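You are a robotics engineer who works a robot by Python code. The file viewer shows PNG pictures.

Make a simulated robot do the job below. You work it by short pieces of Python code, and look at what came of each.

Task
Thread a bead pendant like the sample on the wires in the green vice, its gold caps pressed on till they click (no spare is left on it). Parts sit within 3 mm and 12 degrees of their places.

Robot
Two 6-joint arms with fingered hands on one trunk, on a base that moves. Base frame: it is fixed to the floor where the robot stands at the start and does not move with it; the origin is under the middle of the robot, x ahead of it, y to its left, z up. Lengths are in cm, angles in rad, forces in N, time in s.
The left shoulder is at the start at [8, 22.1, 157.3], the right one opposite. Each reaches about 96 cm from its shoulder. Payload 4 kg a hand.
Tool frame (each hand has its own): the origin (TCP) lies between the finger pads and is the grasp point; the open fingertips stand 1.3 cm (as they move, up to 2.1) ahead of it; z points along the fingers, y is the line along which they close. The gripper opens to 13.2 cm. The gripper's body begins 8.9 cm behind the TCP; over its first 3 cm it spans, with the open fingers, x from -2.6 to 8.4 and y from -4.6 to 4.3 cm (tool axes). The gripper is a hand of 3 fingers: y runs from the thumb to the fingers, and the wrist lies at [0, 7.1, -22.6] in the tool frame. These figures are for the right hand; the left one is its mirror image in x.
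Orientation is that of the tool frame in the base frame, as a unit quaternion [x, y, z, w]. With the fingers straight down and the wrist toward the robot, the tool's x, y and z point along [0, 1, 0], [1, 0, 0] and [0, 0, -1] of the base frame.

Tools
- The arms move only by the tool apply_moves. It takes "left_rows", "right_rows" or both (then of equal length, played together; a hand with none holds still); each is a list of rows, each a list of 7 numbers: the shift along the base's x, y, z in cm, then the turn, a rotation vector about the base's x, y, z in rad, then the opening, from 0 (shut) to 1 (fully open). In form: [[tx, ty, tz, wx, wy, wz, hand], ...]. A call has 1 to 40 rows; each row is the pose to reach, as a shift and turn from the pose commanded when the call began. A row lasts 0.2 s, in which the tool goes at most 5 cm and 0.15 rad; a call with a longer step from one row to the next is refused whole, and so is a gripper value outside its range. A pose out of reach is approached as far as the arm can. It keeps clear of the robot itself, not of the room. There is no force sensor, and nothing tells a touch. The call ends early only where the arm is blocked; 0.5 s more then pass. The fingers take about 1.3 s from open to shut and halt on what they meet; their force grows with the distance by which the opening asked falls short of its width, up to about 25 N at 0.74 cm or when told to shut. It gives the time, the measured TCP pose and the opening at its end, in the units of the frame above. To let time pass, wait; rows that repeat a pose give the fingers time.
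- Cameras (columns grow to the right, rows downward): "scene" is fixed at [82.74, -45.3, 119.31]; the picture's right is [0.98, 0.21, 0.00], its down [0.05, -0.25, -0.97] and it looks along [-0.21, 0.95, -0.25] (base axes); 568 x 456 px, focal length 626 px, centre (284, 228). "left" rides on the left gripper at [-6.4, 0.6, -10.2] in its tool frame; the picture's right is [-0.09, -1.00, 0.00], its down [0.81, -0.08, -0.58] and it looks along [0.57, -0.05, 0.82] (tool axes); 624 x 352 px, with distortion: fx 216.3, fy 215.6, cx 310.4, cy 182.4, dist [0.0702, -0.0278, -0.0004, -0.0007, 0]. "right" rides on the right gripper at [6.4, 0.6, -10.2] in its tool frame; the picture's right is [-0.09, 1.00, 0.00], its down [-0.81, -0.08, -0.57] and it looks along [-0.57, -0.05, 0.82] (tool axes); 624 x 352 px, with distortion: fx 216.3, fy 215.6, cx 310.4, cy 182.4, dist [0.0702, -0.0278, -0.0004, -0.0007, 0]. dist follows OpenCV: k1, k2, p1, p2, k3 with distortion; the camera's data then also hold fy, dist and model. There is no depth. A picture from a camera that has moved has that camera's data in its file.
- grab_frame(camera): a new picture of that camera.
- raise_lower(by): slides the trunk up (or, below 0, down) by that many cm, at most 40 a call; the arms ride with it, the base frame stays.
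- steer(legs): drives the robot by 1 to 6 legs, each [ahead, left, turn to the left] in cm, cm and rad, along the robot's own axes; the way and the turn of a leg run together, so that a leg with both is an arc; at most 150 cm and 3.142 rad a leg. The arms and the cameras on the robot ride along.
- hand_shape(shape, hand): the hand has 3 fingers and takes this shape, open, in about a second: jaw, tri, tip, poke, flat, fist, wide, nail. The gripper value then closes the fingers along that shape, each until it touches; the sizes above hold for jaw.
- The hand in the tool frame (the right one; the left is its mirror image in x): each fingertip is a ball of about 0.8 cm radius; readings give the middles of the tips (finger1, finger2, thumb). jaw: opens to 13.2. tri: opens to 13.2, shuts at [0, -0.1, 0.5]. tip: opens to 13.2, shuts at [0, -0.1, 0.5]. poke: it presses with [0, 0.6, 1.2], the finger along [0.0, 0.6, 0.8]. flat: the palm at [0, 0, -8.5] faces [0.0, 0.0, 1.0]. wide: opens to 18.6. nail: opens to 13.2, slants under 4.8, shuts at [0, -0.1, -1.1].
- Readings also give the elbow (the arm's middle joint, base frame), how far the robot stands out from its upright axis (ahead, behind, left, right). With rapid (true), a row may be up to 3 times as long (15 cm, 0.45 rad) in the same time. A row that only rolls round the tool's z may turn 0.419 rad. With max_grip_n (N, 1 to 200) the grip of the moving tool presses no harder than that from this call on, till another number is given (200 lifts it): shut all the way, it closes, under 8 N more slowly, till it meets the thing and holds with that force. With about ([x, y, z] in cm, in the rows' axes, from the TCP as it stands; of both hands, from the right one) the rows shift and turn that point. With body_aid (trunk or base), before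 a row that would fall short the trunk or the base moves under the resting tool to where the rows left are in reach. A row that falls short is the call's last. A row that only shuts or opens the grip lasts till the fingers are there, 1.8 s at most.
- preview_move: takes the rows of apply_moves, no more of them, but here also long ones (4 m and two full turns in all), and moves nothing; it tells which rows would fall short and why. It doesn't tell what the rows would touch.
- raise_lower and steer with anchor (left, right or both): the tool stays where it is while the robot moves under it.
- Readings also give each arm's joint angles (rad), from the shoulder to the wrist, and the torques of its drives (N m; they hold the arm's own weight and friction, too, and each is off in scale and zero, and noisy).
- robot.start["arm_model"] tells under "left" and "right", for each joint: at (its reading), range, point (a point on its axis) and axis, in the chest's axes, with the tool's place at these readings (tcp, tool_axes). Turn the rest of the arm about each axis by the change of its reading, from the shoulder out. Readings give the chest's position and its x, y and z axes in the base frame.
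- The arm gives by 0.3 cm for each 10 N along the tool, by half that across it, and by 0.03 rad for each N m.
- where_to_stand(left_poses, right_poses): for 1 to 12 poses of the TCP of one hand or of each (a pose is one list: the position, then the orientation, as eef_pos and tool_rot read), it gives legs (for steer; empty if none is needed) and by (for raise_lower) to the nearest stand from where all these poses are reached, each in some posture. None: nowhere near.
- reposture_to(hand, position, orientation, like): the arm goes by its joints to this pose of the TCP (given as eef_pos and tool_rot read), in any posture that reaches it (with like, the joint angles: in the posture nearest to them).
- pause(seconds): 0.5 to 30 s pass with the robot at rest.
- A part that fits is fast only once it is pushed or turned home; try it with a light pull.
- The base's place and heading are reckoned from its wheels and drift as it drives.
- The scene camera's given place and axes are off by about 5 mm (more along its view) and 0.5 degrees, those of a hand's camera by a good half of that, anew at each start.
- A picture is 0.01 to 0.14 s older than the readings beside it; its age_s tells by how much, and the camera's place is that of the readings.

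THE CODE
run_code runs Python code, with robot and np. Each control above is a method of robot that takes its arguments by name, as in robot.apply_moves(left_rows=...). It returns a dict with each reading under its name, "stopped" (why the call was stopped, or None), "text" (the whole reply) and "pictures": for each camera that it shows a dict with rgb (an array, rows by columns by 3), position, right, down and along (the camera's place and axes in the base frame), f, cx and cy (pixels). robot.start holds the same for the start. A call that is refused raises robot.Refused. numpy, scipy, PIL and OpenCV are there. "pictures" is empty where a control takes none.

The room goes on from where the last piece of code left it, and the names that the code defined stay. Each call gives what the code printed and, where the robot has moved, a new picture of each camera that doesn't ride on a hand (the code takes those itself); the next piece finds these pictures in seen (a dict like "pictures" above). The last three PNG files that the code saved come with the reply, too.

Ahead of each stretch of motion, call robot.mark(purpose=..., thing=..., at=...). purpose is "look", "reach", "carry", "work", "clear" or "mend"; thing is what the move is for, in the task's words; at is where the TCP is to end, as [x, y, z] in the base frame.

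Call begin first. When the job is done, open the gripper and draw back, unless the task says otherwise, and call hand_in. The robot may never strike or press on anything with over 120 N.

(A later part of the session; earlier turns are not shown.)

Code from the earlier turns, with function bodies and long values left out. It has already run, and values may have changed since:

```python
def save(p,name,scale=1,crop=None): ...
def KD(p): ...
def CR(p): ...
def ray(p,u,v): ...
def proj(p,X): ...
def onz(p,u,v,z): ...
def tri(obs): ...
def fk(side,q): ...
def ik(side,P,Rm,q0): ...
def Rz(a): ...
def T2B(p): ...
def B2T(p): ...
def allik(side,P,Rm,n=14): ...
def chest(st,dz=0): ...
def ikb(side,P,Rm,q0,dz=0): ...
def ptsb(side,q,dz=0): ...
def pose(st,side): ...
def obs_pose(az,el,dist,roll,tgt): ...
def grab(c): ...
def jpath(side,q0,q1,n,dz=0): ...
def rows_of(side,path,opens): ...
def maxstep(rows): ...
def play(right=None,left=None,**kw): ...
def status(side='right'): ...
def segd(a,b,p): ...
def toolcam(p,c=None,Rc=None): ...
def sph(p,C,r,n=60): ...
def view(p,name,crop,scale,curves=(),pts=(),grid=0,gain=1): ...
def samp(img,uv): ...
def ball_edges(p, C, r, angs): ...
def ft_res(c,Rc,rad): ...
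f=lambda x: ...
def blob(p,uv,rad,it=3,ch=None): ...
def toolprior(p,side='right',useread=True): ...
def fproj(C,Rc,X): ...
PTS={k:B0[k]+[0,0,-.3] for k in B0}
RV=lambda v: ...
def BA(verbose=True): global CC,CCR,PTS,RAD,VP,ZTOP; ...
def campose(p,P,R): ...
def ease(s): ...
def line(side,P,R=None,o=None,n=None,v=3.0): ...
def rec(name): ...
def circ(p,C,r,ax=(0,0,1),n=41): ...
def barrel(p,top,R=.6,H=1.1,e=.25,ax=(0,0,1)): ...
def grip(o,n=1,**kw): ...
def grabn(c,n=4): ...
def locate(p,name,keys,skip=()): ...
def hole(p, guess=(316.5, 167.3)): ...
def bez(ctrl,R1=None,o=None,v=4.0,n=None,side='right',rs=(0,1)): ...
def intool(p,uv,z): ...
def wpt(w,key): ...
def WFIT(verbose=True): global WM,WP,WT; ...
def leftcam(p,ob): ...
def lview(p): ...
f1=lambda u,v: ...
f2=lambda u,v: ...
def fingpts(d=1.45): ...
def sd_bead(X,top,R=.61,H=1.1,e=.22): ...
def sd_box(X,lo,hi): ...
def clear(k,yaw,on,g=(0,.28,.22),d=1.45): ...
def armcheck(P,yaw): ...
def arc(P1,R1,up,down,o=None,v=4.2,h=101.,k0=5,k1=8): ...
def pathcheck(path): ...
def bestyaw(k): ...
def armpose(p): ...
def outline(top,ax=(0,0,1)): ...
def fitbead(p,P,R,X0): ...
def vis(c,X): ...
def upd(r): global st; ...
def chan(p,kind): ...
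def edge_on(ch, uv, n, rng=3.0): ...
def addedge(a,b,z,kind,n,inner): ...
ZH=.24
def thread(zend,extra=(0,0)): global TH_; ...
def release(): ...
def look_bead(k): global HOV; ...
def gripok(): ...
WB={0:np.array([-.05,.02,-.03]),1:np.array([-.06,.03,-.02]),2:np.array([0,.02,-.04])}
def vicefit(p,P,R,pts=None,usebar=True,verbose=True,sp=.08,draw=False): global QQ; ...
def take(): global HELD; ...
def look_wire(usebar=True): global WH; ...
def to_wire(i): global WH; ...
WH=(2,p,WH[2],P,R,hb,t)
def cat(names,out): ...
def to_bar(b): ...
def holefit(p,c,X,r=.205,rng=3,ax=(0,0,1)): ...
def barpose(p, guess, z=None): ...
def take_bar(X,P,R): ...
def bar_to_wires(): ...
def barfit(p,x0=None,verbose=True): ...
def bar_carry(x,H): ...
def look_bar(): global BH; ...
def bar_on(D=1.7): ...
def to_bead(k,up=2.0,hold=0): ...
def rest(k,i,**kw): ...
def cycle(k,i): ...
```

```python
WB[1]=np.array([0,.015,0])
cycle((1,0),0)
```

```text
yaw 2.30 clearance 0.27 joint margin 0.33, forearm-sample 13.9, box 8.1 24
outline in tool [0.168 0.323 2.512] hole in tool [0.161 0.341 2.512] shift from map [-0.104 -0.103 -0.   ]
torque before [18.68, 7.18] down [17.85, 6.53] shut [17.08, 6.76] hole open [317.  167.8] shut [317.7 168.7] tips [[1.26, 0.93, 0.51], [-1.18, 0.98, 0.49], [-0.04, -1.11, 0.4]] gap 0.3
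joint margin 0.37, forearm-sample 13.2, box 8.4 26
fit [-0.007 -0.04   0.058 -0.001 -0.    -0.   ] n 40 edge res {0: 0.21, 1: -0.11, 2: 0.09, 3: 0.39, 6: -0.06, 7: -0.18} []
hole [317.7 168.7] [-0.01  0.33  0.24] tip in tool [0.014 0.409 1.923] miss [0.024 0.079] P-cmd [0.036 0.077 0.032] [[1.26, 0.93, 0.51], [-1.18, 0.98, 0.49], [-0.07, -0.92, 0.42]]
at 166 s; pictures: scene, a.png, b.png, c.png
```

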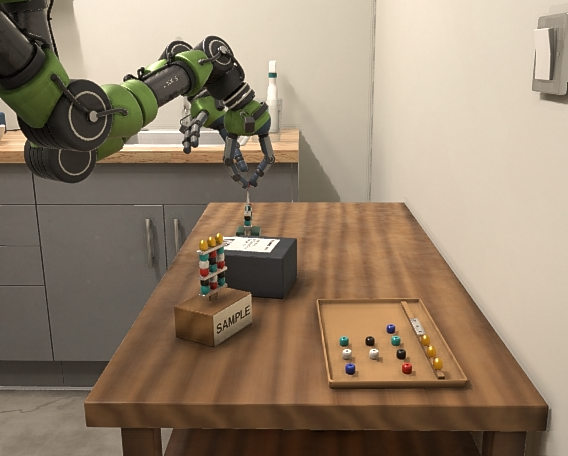

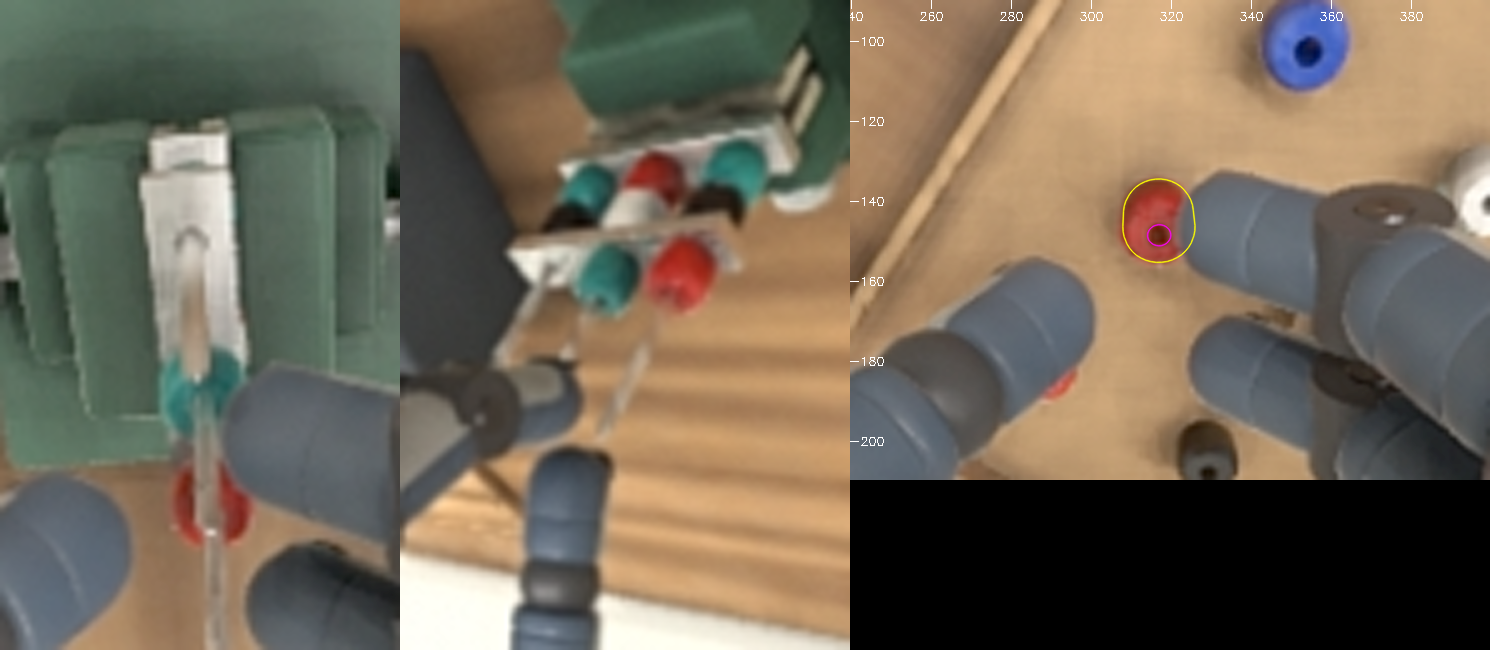

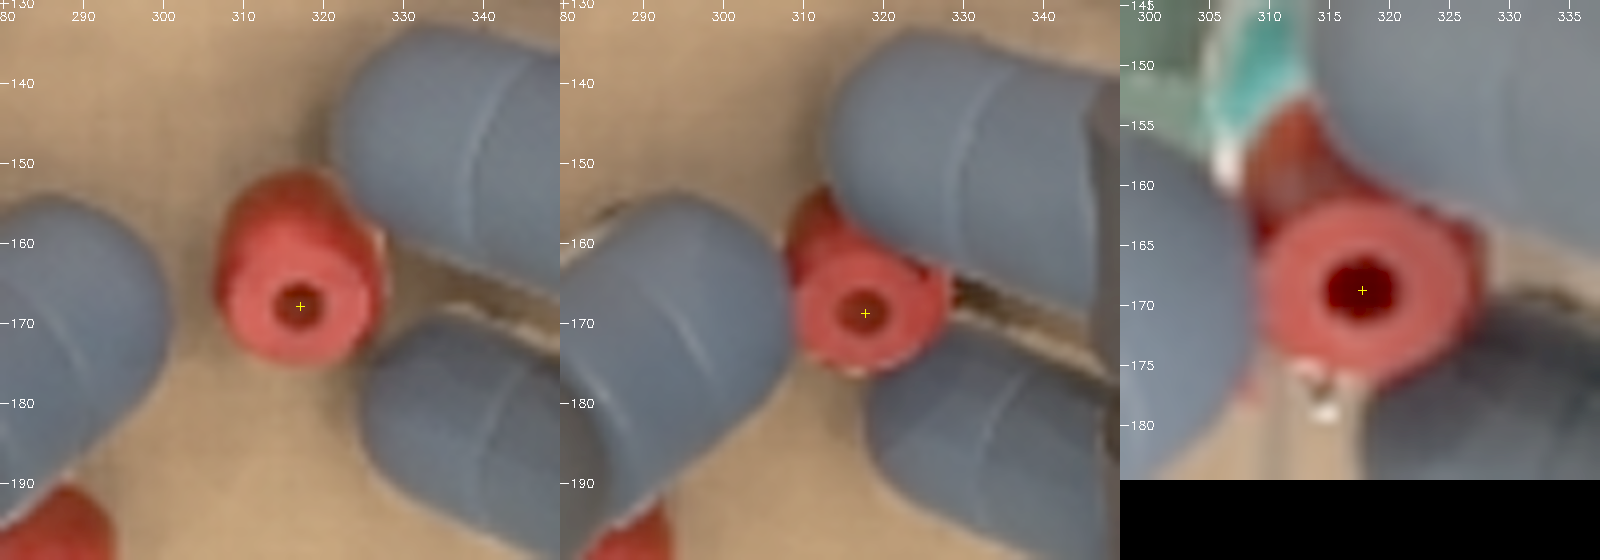

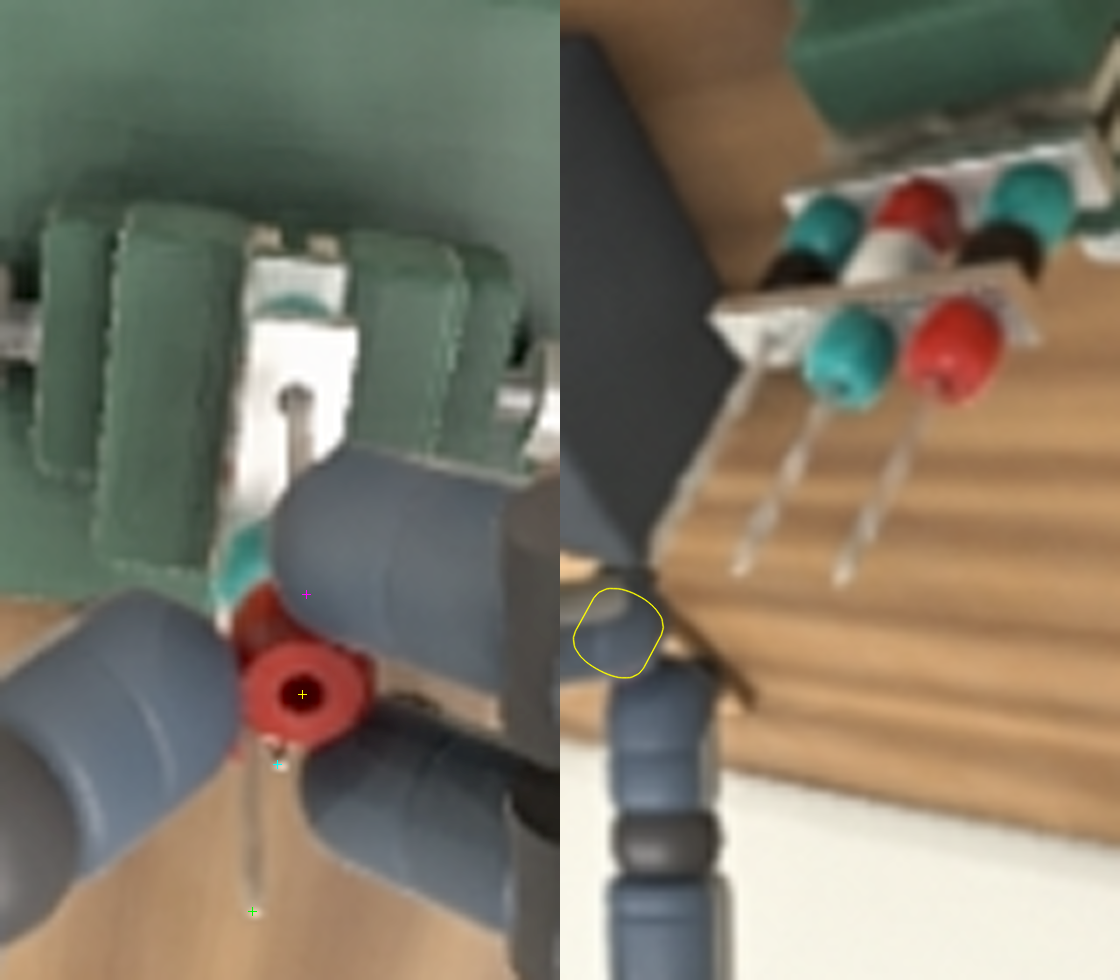

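```python
thread(.15,(-.01,-.01))
```

```text
after: tip in tool [-0.027  0.332  0.177] hole was [317.7 168.7] now [317.4 169.1] torque [21.46, 7.09] [21.21, 7.13] [[1.17, 0.76, 0.5], [-1.18, 0.98, 0.49], [-0.04, -1.07, 0.47]]
at 168 s; pictures: scene, r.png
```

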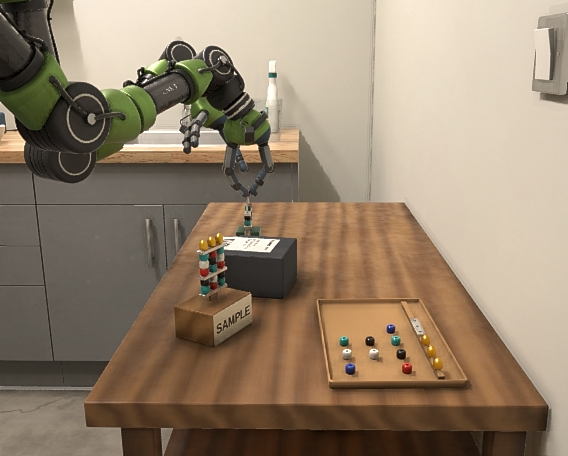

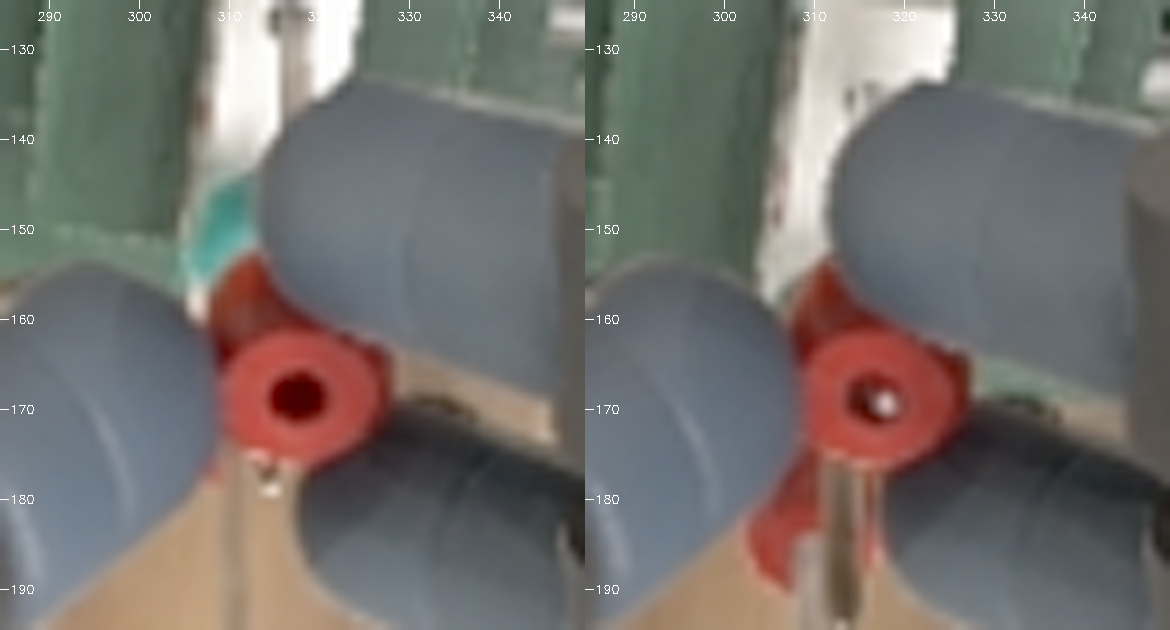

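```python
WB[0]=np.array([0,.04,.02])
cycle((1,1),2)
```

```text
yaw 2.30 clearance 0.30 joint margin 0.39, forearm-sample 12.3, box 7.8 22
outline in tool [0.277 0.28  2.521] hole in tool [0.27  0.282 2.521] shift from map [-0.124 -0.188 -0.   ]
torque before [18.1, 7.02] down [18.24, 6.67] shut [17.28, 7.16] hole open [317.5 170. ] shut [315.5 169.4] tips [[1.24, 0.84, 0.49], [-1.25, 0.9, 0.55], [0.11, -1.14, 0.39]] gap 0.37
joint margin 0.26, forearm-sample 11.5, box 7.6 26
fit [-0.061  0.003 -0.006 -0.001  0.    -0.   ] n 56 edge res {0: 0.14, 1: -0.1, 2: 0.1, 3: -0.0, 4: -0.1, 5: -0.0, 6: -0.05, 7: -0.21} []
hole [315.1 169.5] [-0.051  0.177  0.24 ] tip in tool [-0.011  0.299  1.917] miss [0.04  0.123] P-cmd [ 0.073  0.11  -0.013] [[1.24, 0.84, 0.49], [-1.25, 0.9, 0.55], [0.0, -1.01, 0.42]]
at 182 s; pictures: scene, a.png, b.png, c.png
```

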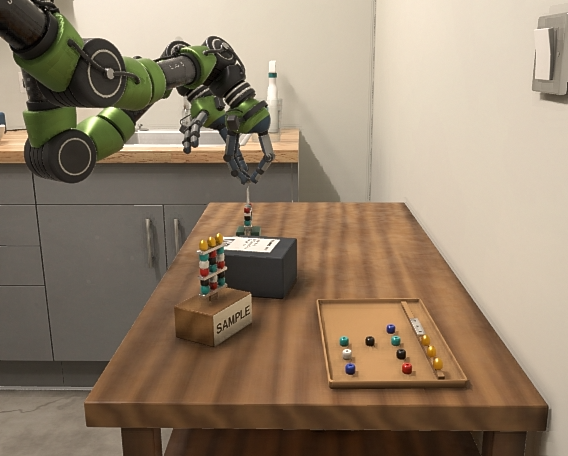

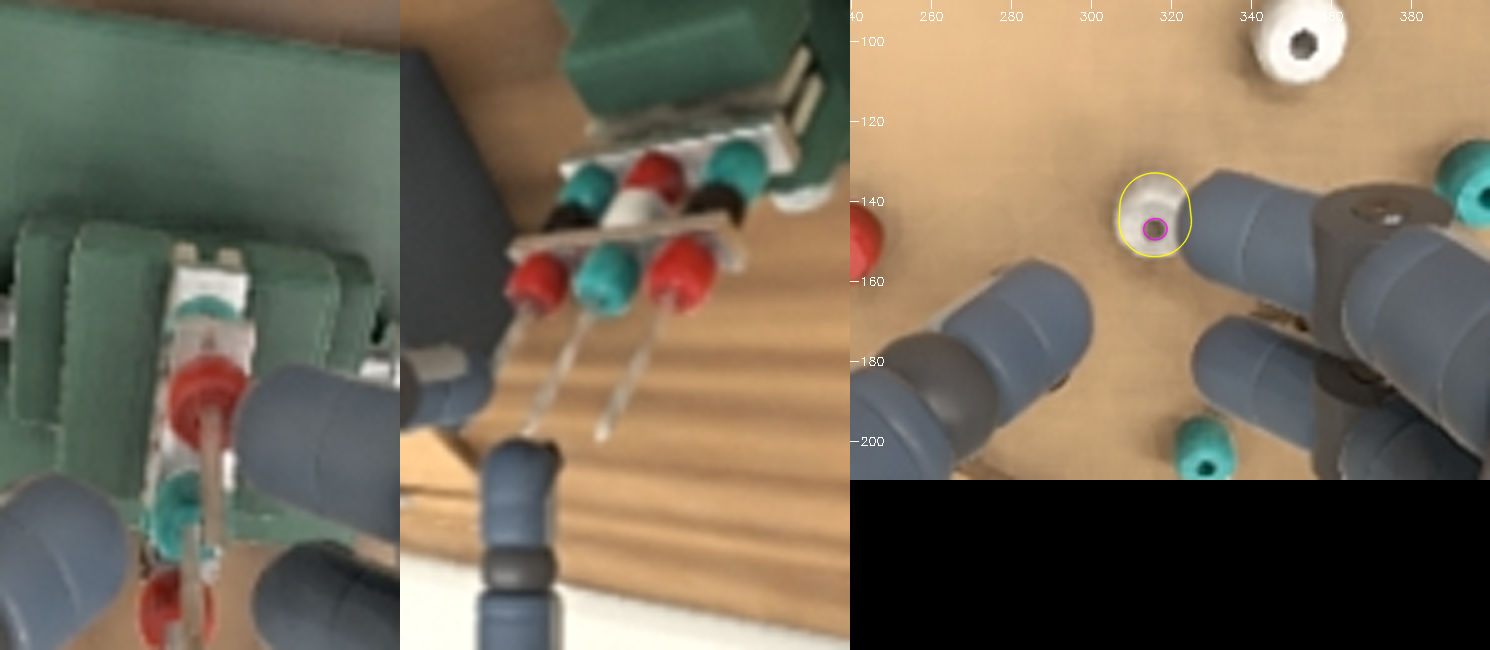

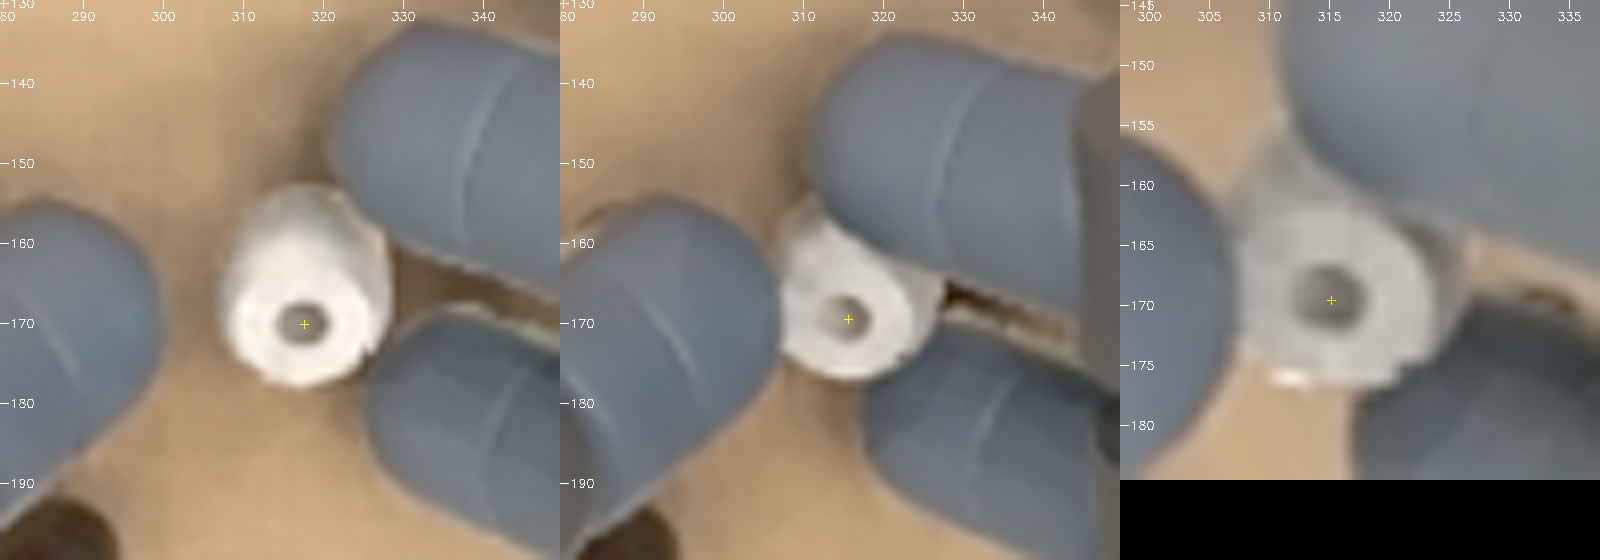

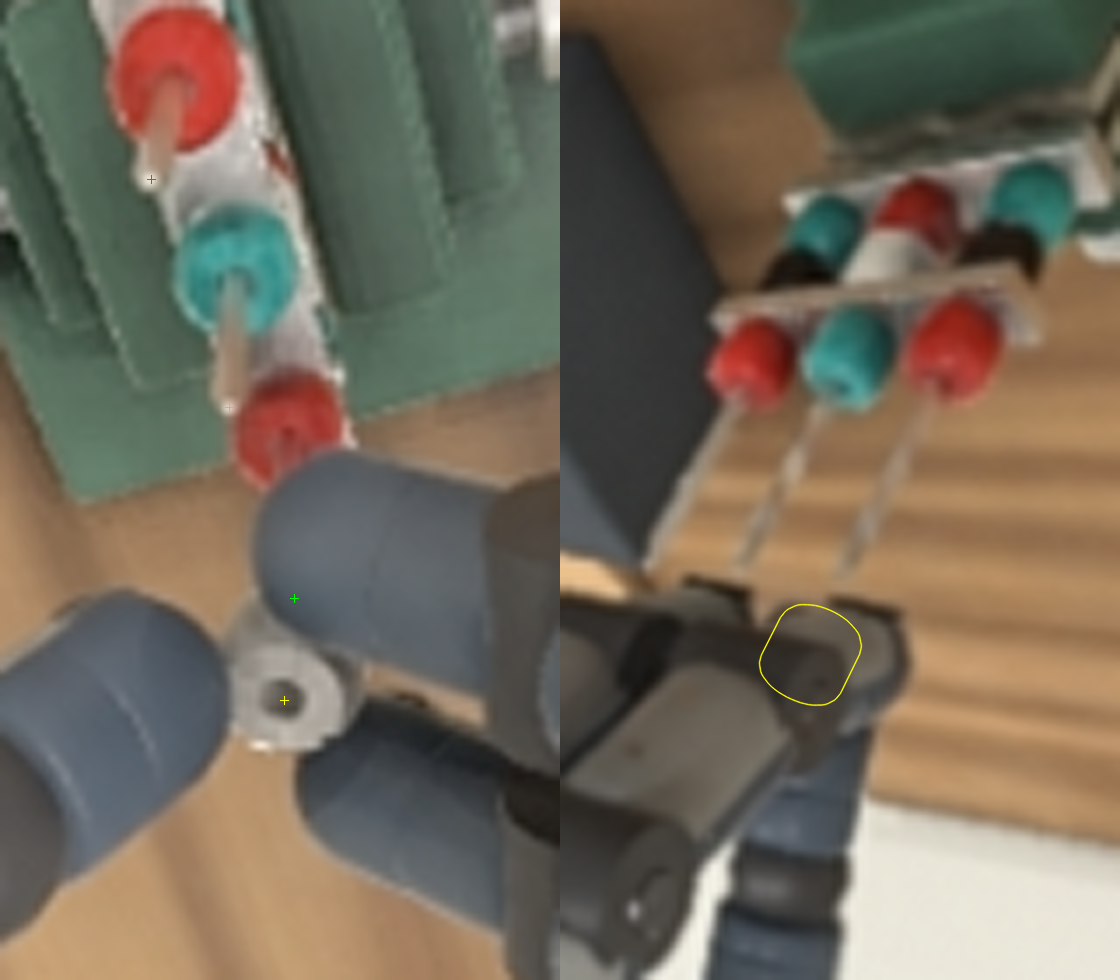

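```python
thread(.15,(.01,-.125))
```

```text
after: tip in tool [-0.053  0.254  0.167] hole was [315.1 169.5] now [315.6 169.9] torque [23.96, 7.58] [23.23, 6.93] [[1.24, 0.84, 0.49], [-1.25, 0.9, 0.55], [0.0, -1.01, 0.42]]
at 184 s; pictures: scene, r.png
```

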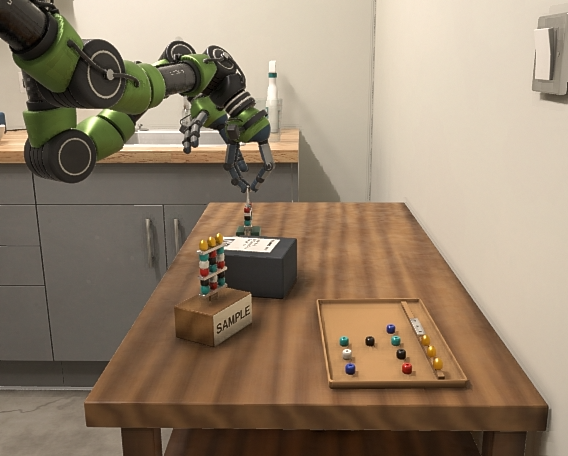

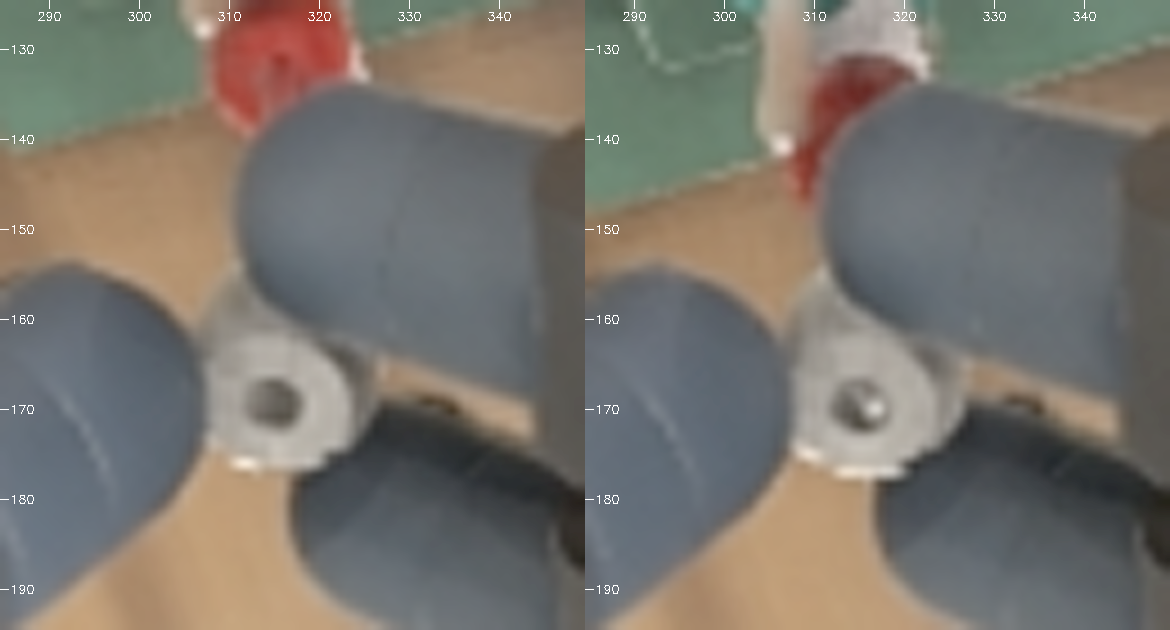

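```python
GR=np.array([.03,.3,.15]);WB[2]=np.array([.01,.08,-.02])
# the near rows lie about 1.5 mm nearer than first mapped
for k in [(0,1),(0,2),(2,0),(2,1),(2,2),(1,2)]: PTS[k]=PTS[k]+[-.1,-.1,0]
cycle((1,2),1)
```

```text
yaw 2.40 clearance 0.27 joint margin 0.30, forearm-sample 11.1, box 7.3 22
outline in tool [0.058 0.413 2.501] hole in tool [-0.05   0.425  2.501] shift from map [-0.128 -0.02  -0.   ]
CHECK the bead
at 190 s; pictures: scene, rel.png, hov.png
```

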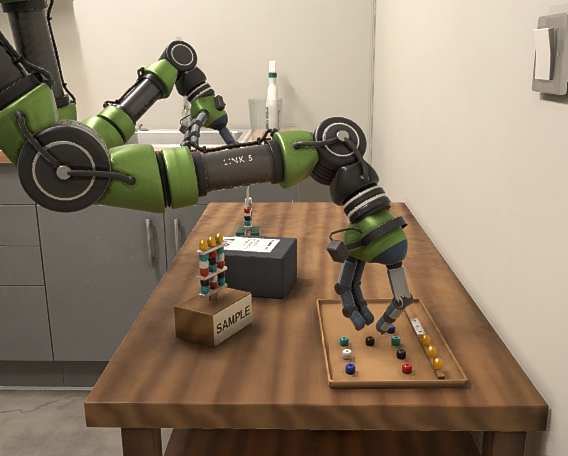

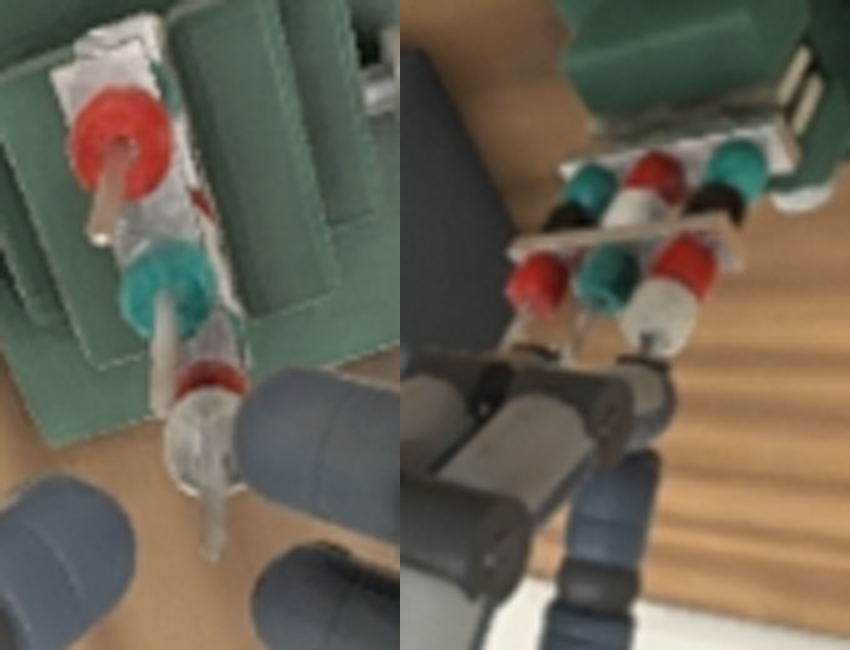

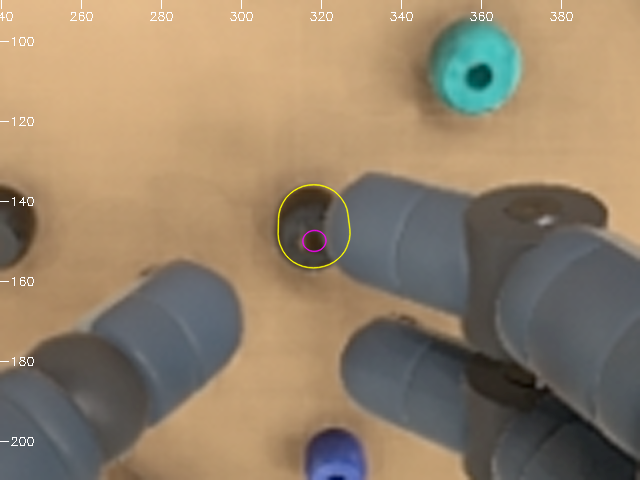

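```python
def rest2(i):
    take()
    if not gripok(): print('CHECK the grip');return
    to_wire(i)
    p=WH[1];view(p,'h.png',(298,145,338,185),12,pts=[hole(p)],grid=5,gain=1.8)
    cat(['grip.png','h.png'],'b.png');cat(['r.png'],'c.png')
k,p,P,R,X=HOV;HOV=(k,p,P,R,X+R@[-.04,0,0])
rest2(1)
```

```text
torque before [18.87, 7.32] down [19.17, 7.08] shut [18.74, 6.92] hole open [315.8 168.2] shut [316.9 168.2] tips [[1.31, 0.91, 0.49], [-1.25, 1.03, 0.52], [-0.03, -1.06, 0.33]] gap 0.37
joint margin 0.34, forearm-sample 10.2, box 7.4 24
fit [-0.005  0.04   0.043 -0.    -0.    -0.001] n 47 edge res {0: 0.1, 1: -0.12, 2: 0.08, 3: -0.01, 5: -0.09, 6: 0.01, 7: -0.05} []
hole [313.8 171.2] [-0.16   0.092  0.24 ] tip in tool [0.104 0.281 1.875] miss [0.264 0.189] P-cmd [-0.018  0.106 -0.025] [[1.31, 0.91, 0.49], [-1.25, 1.03, 0.52], [-0.03, -1.06, 0.33]]
at 198 s; pictures: scene, h.png, b.png, c.png
```

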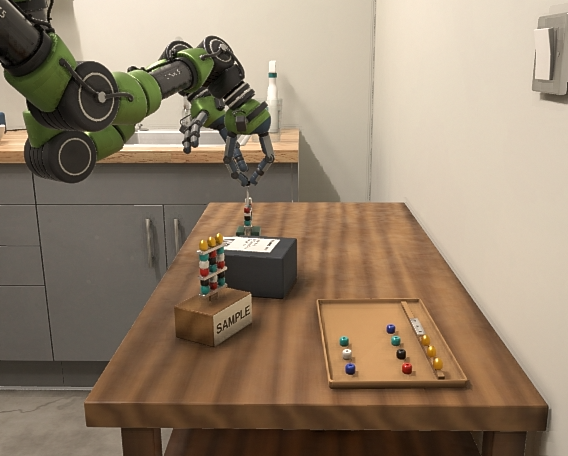

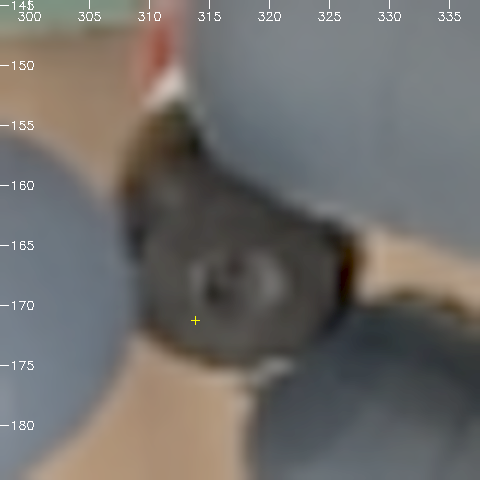

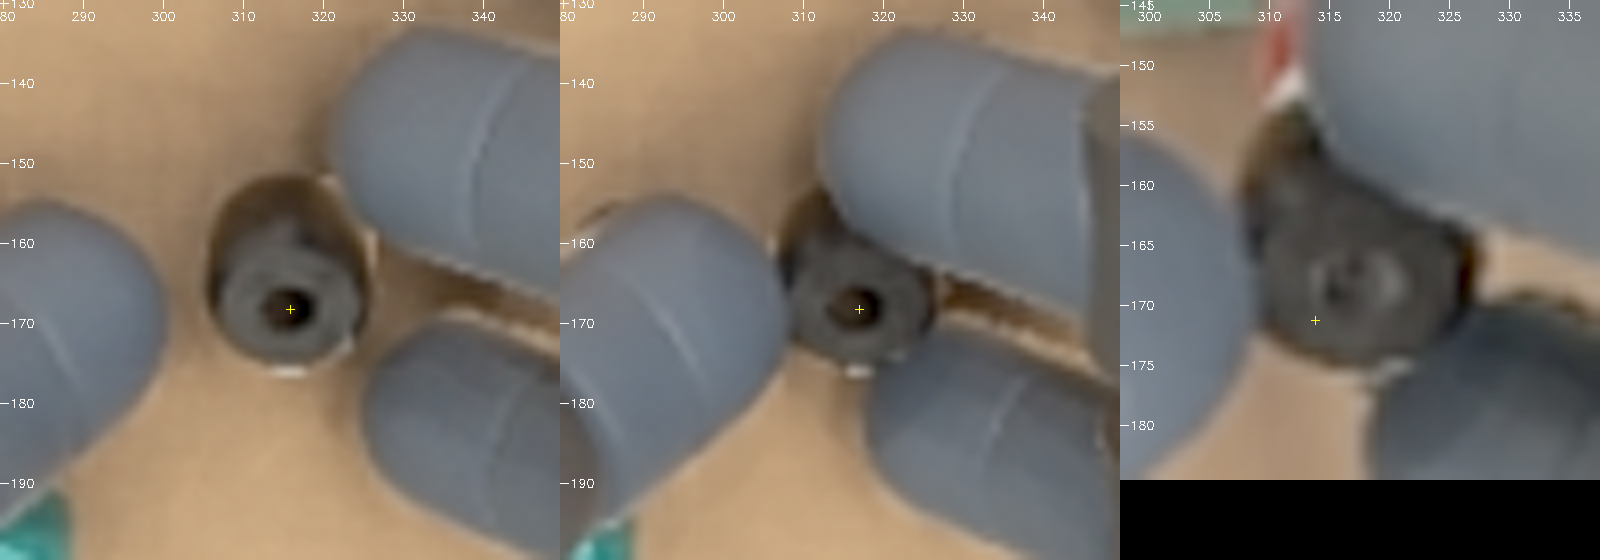

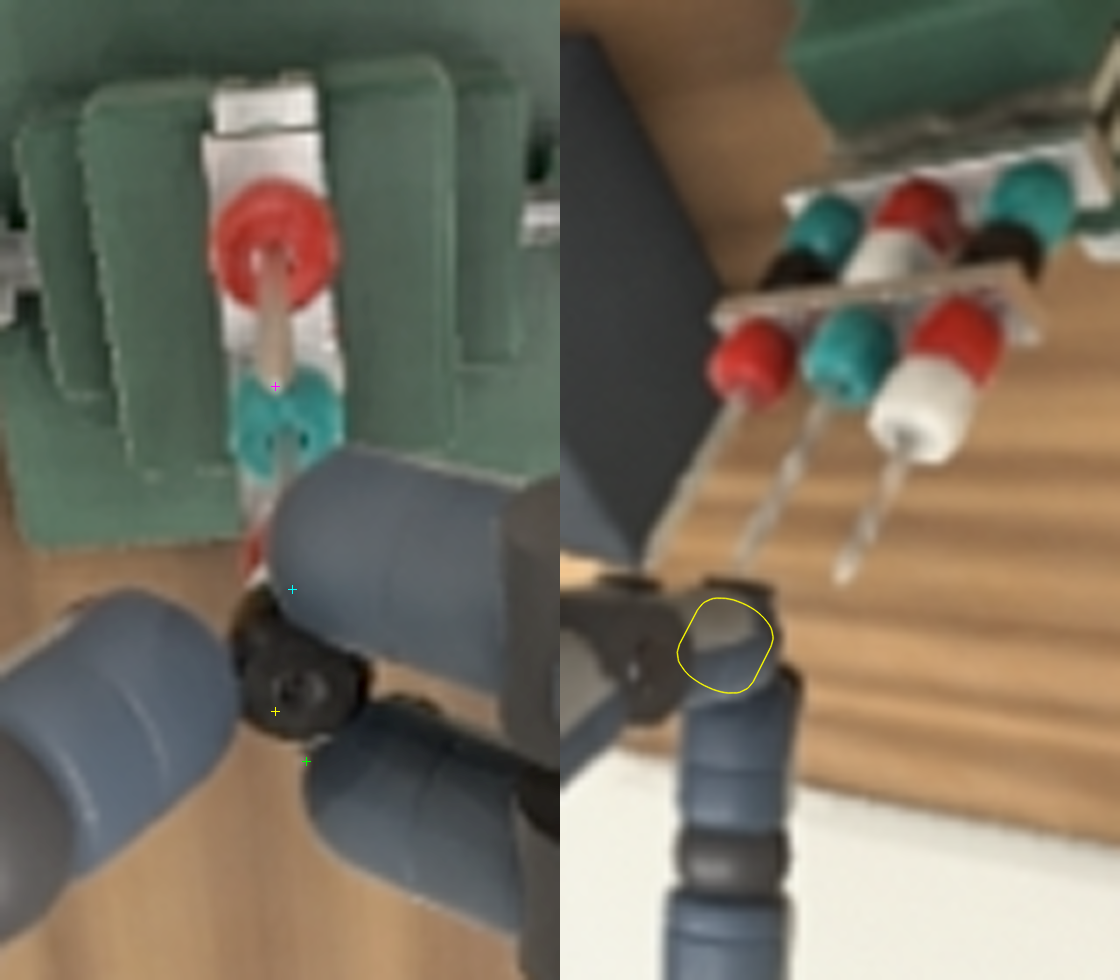

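```python
i,p,l,P,R,hb,t=WH;hb=intool(p,(317.3,168.2),ZH);print(hb,t-hb);WH=(i,p,l,P,R,hb,t)
thread(.35,(-.02,0))
```

```text
[0.025 0.31  0.24 ] [ 0.078 -0.029  1.635]
after: tip in tool [-0.035  0.365  0.418] hole was [313.8 171.2] now [320.5 163.3] torque [22.79, 7.56] [22.36, 7.0] [[1.31, 0.91, 0.49], [-1.25, 1.03, 0.52], [-0.03, -1.06, 0.33]]
at 199 s; pictures: scene, r.png
```

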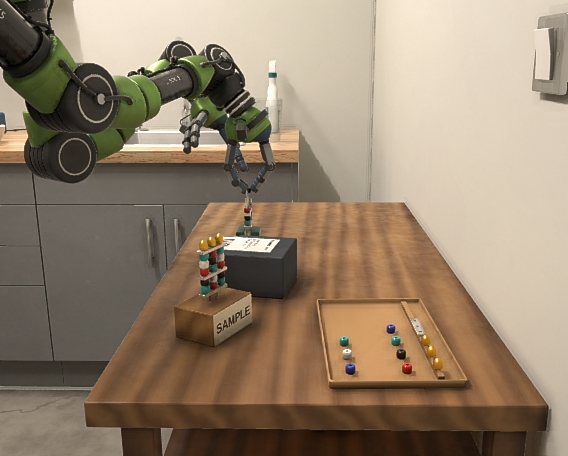

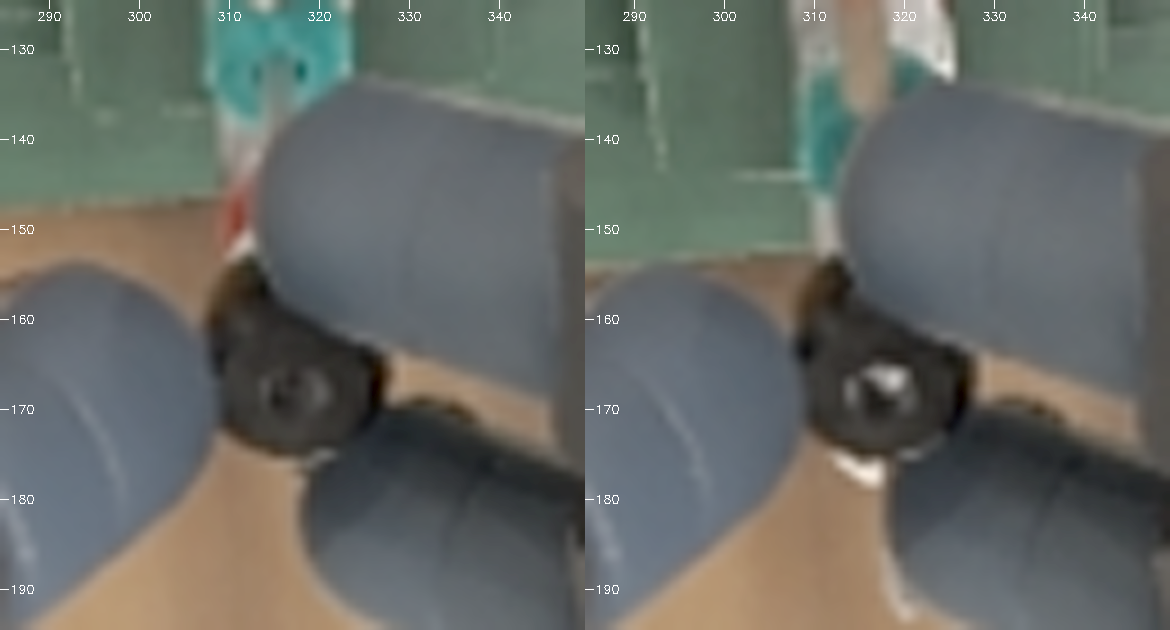

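```python
WB[1]=np.array([0,.04,0])
cycle((0,1),0)
```

```text
yaw 1.85 clearance 0.13 joint margin 0.19, forearm-sample 11.6, box 7.6 22
outline in tool [-0.066  0.31   2.563] hole in tool [-0.066  0.297  2.563] shift from map [0.038 0.051 0.   ]
torque before [17.56, 7.23] down [18.36, 6.67] shut [17.26, 6.01] hole open [317.5 168.7] shut [317.  168.3] tips [[1.08, 0.81, 0.66], [-1.18, 0.95, 0.56], [0.06, -1.11, 0.52]] gap 0.13
joint margin 0.24, forearm-sample 10.7, box 7.9 24
fit [ 0.044  0.019  0.109 -0.    -0.001 -0.001] n 40 edge res {0: 0.21, 1: -0.15, 2: -0.01, 3: 0.29, 6: -0.06, 7: -0.19} []
hole [318.3 168.4] [0.007 0.366 0.24 ] tip in tool [-0.001  0.36   1.914] miss [-0.008 -0.006] P-cmd [0.066 0.056 0.034] [[1.16, 0.89, 0.51], [-1.25, 1.13, 0.54], [-0.09, -1.0, 0.36]]
at 213 s; pictures: scene, a.png, b.png, c.png
```

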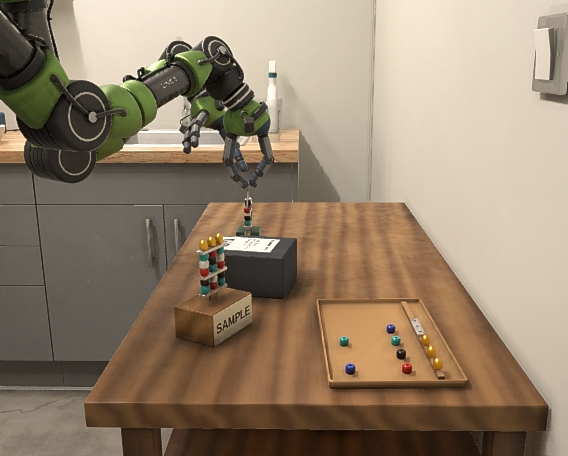

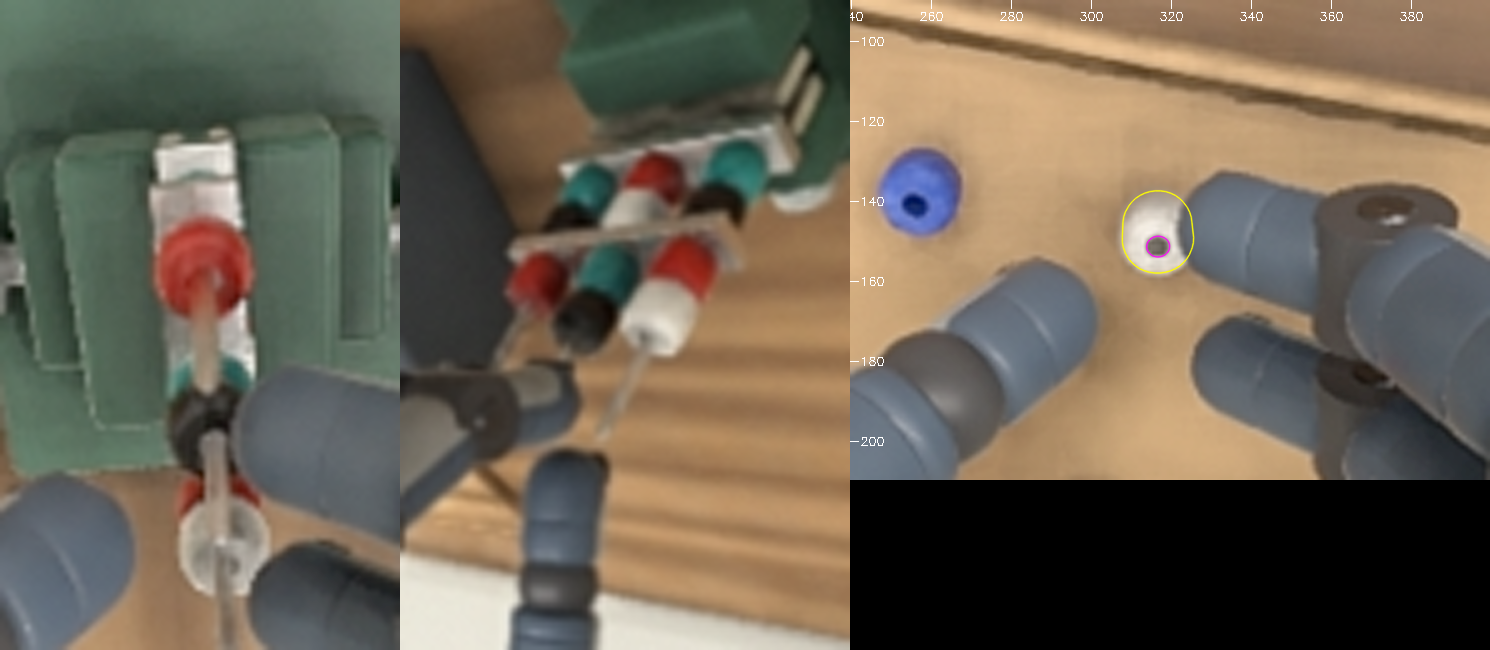

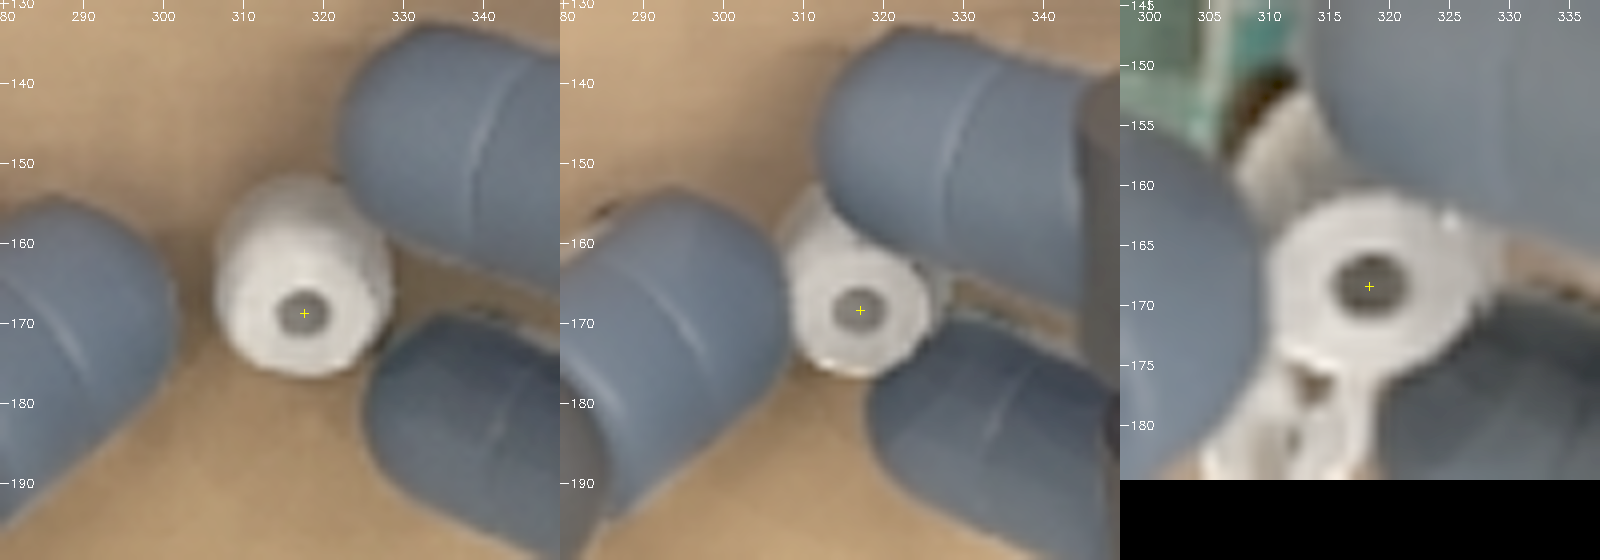

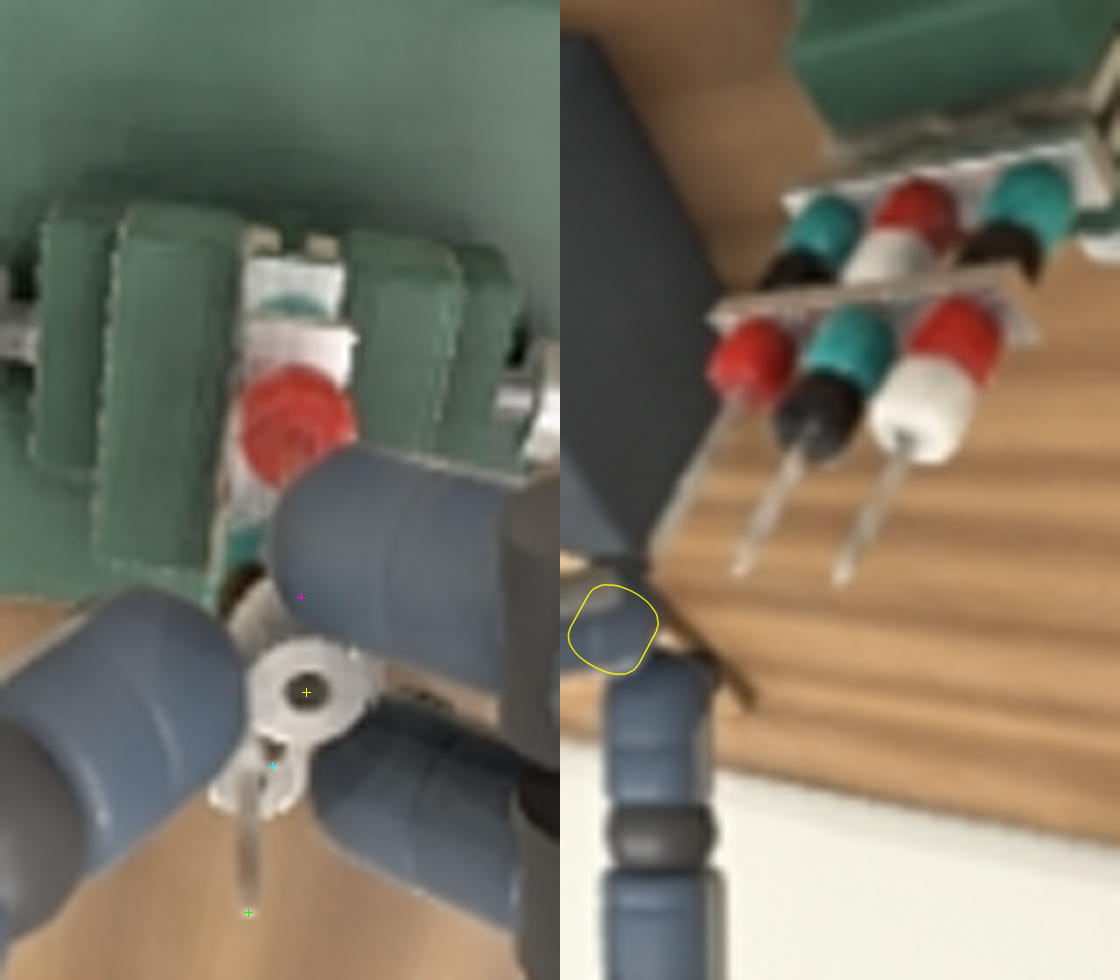

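```python
thread(.15)
```

```text
after: tip in tool [-0.012  0.318  0.145] hole was [318.3 168.4] now [318.2 168.7] torque [21.55, 7.68] [21.32, 7.41] [[1.16, 0.89, 0.51], [-1.25, 1.13, 0.54], [-0.09, -1.0, 0.36]]
at 214 s; pictures: scene, r.png
```

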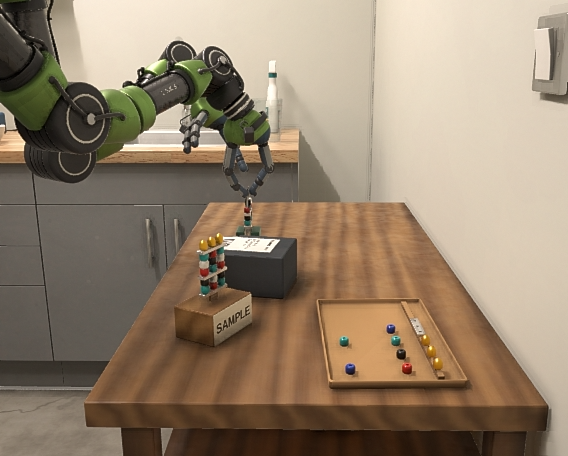

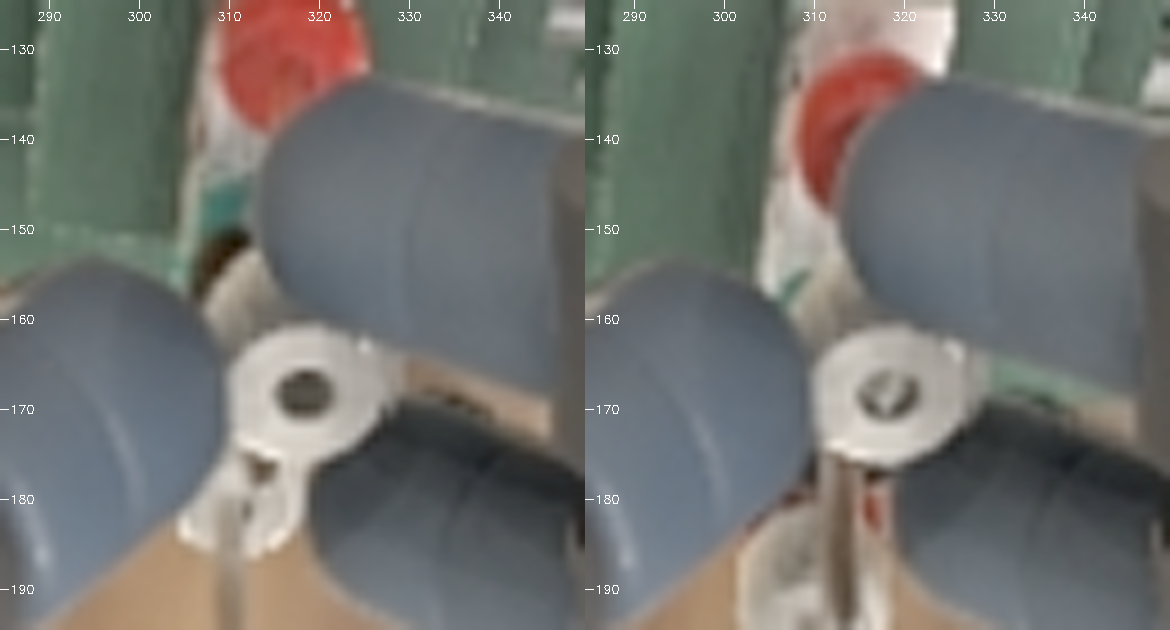

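```python
PTS[(0,2)]=PTS[(0,2)]+[.03,.05,0]
cycle((0,2),2)
```

```text
yaw 1.80 clearance 0.22 joint margin 0.21, forearm-sample 10.8, box 7.3 20
outline in tool [0.022 0.382 2.53 ] hole in tool [0.037 0.35  2.53 ] shift from map [-0.043  0.083 -0.   ]
torque before [18.16, 6.87] down [17.43, 6.01] shut [17.46, 6.15] hole open [317.  169.2] shut [317.7 169.1] tips [[1.23, 0.74, 0.51], [-1.23, 1.02, 0.49], [-0.01, -1.01, 0.43]] gap 0.21
joint margin 0.12, forearm-sample 9.8, box 6.8 24
fit [ 0.016  0.042  0.018 -0.    -0.    -0.001] n 56 edge res {0: 0.0, 1: -0.09, 2: 0.11, 3: -0.01, 4: -0.05, 5: -0.07, 6: 0.04, 7: -0.05} []
hole [318.4 169.4] [-0.061  0.367  0.24 ] tip in tool [-0.078  0.362  1.94 ] miss [-0.017 -0.005] P-cmd [0.042 0.049 0.02 ] [[1.14, 0.84, 0.52], [-1.17, 1.04, 0.46], [-0.01, -1.01, 0.43]]
at 228 s; pictures: scene, a.png, b.png, c.png
```

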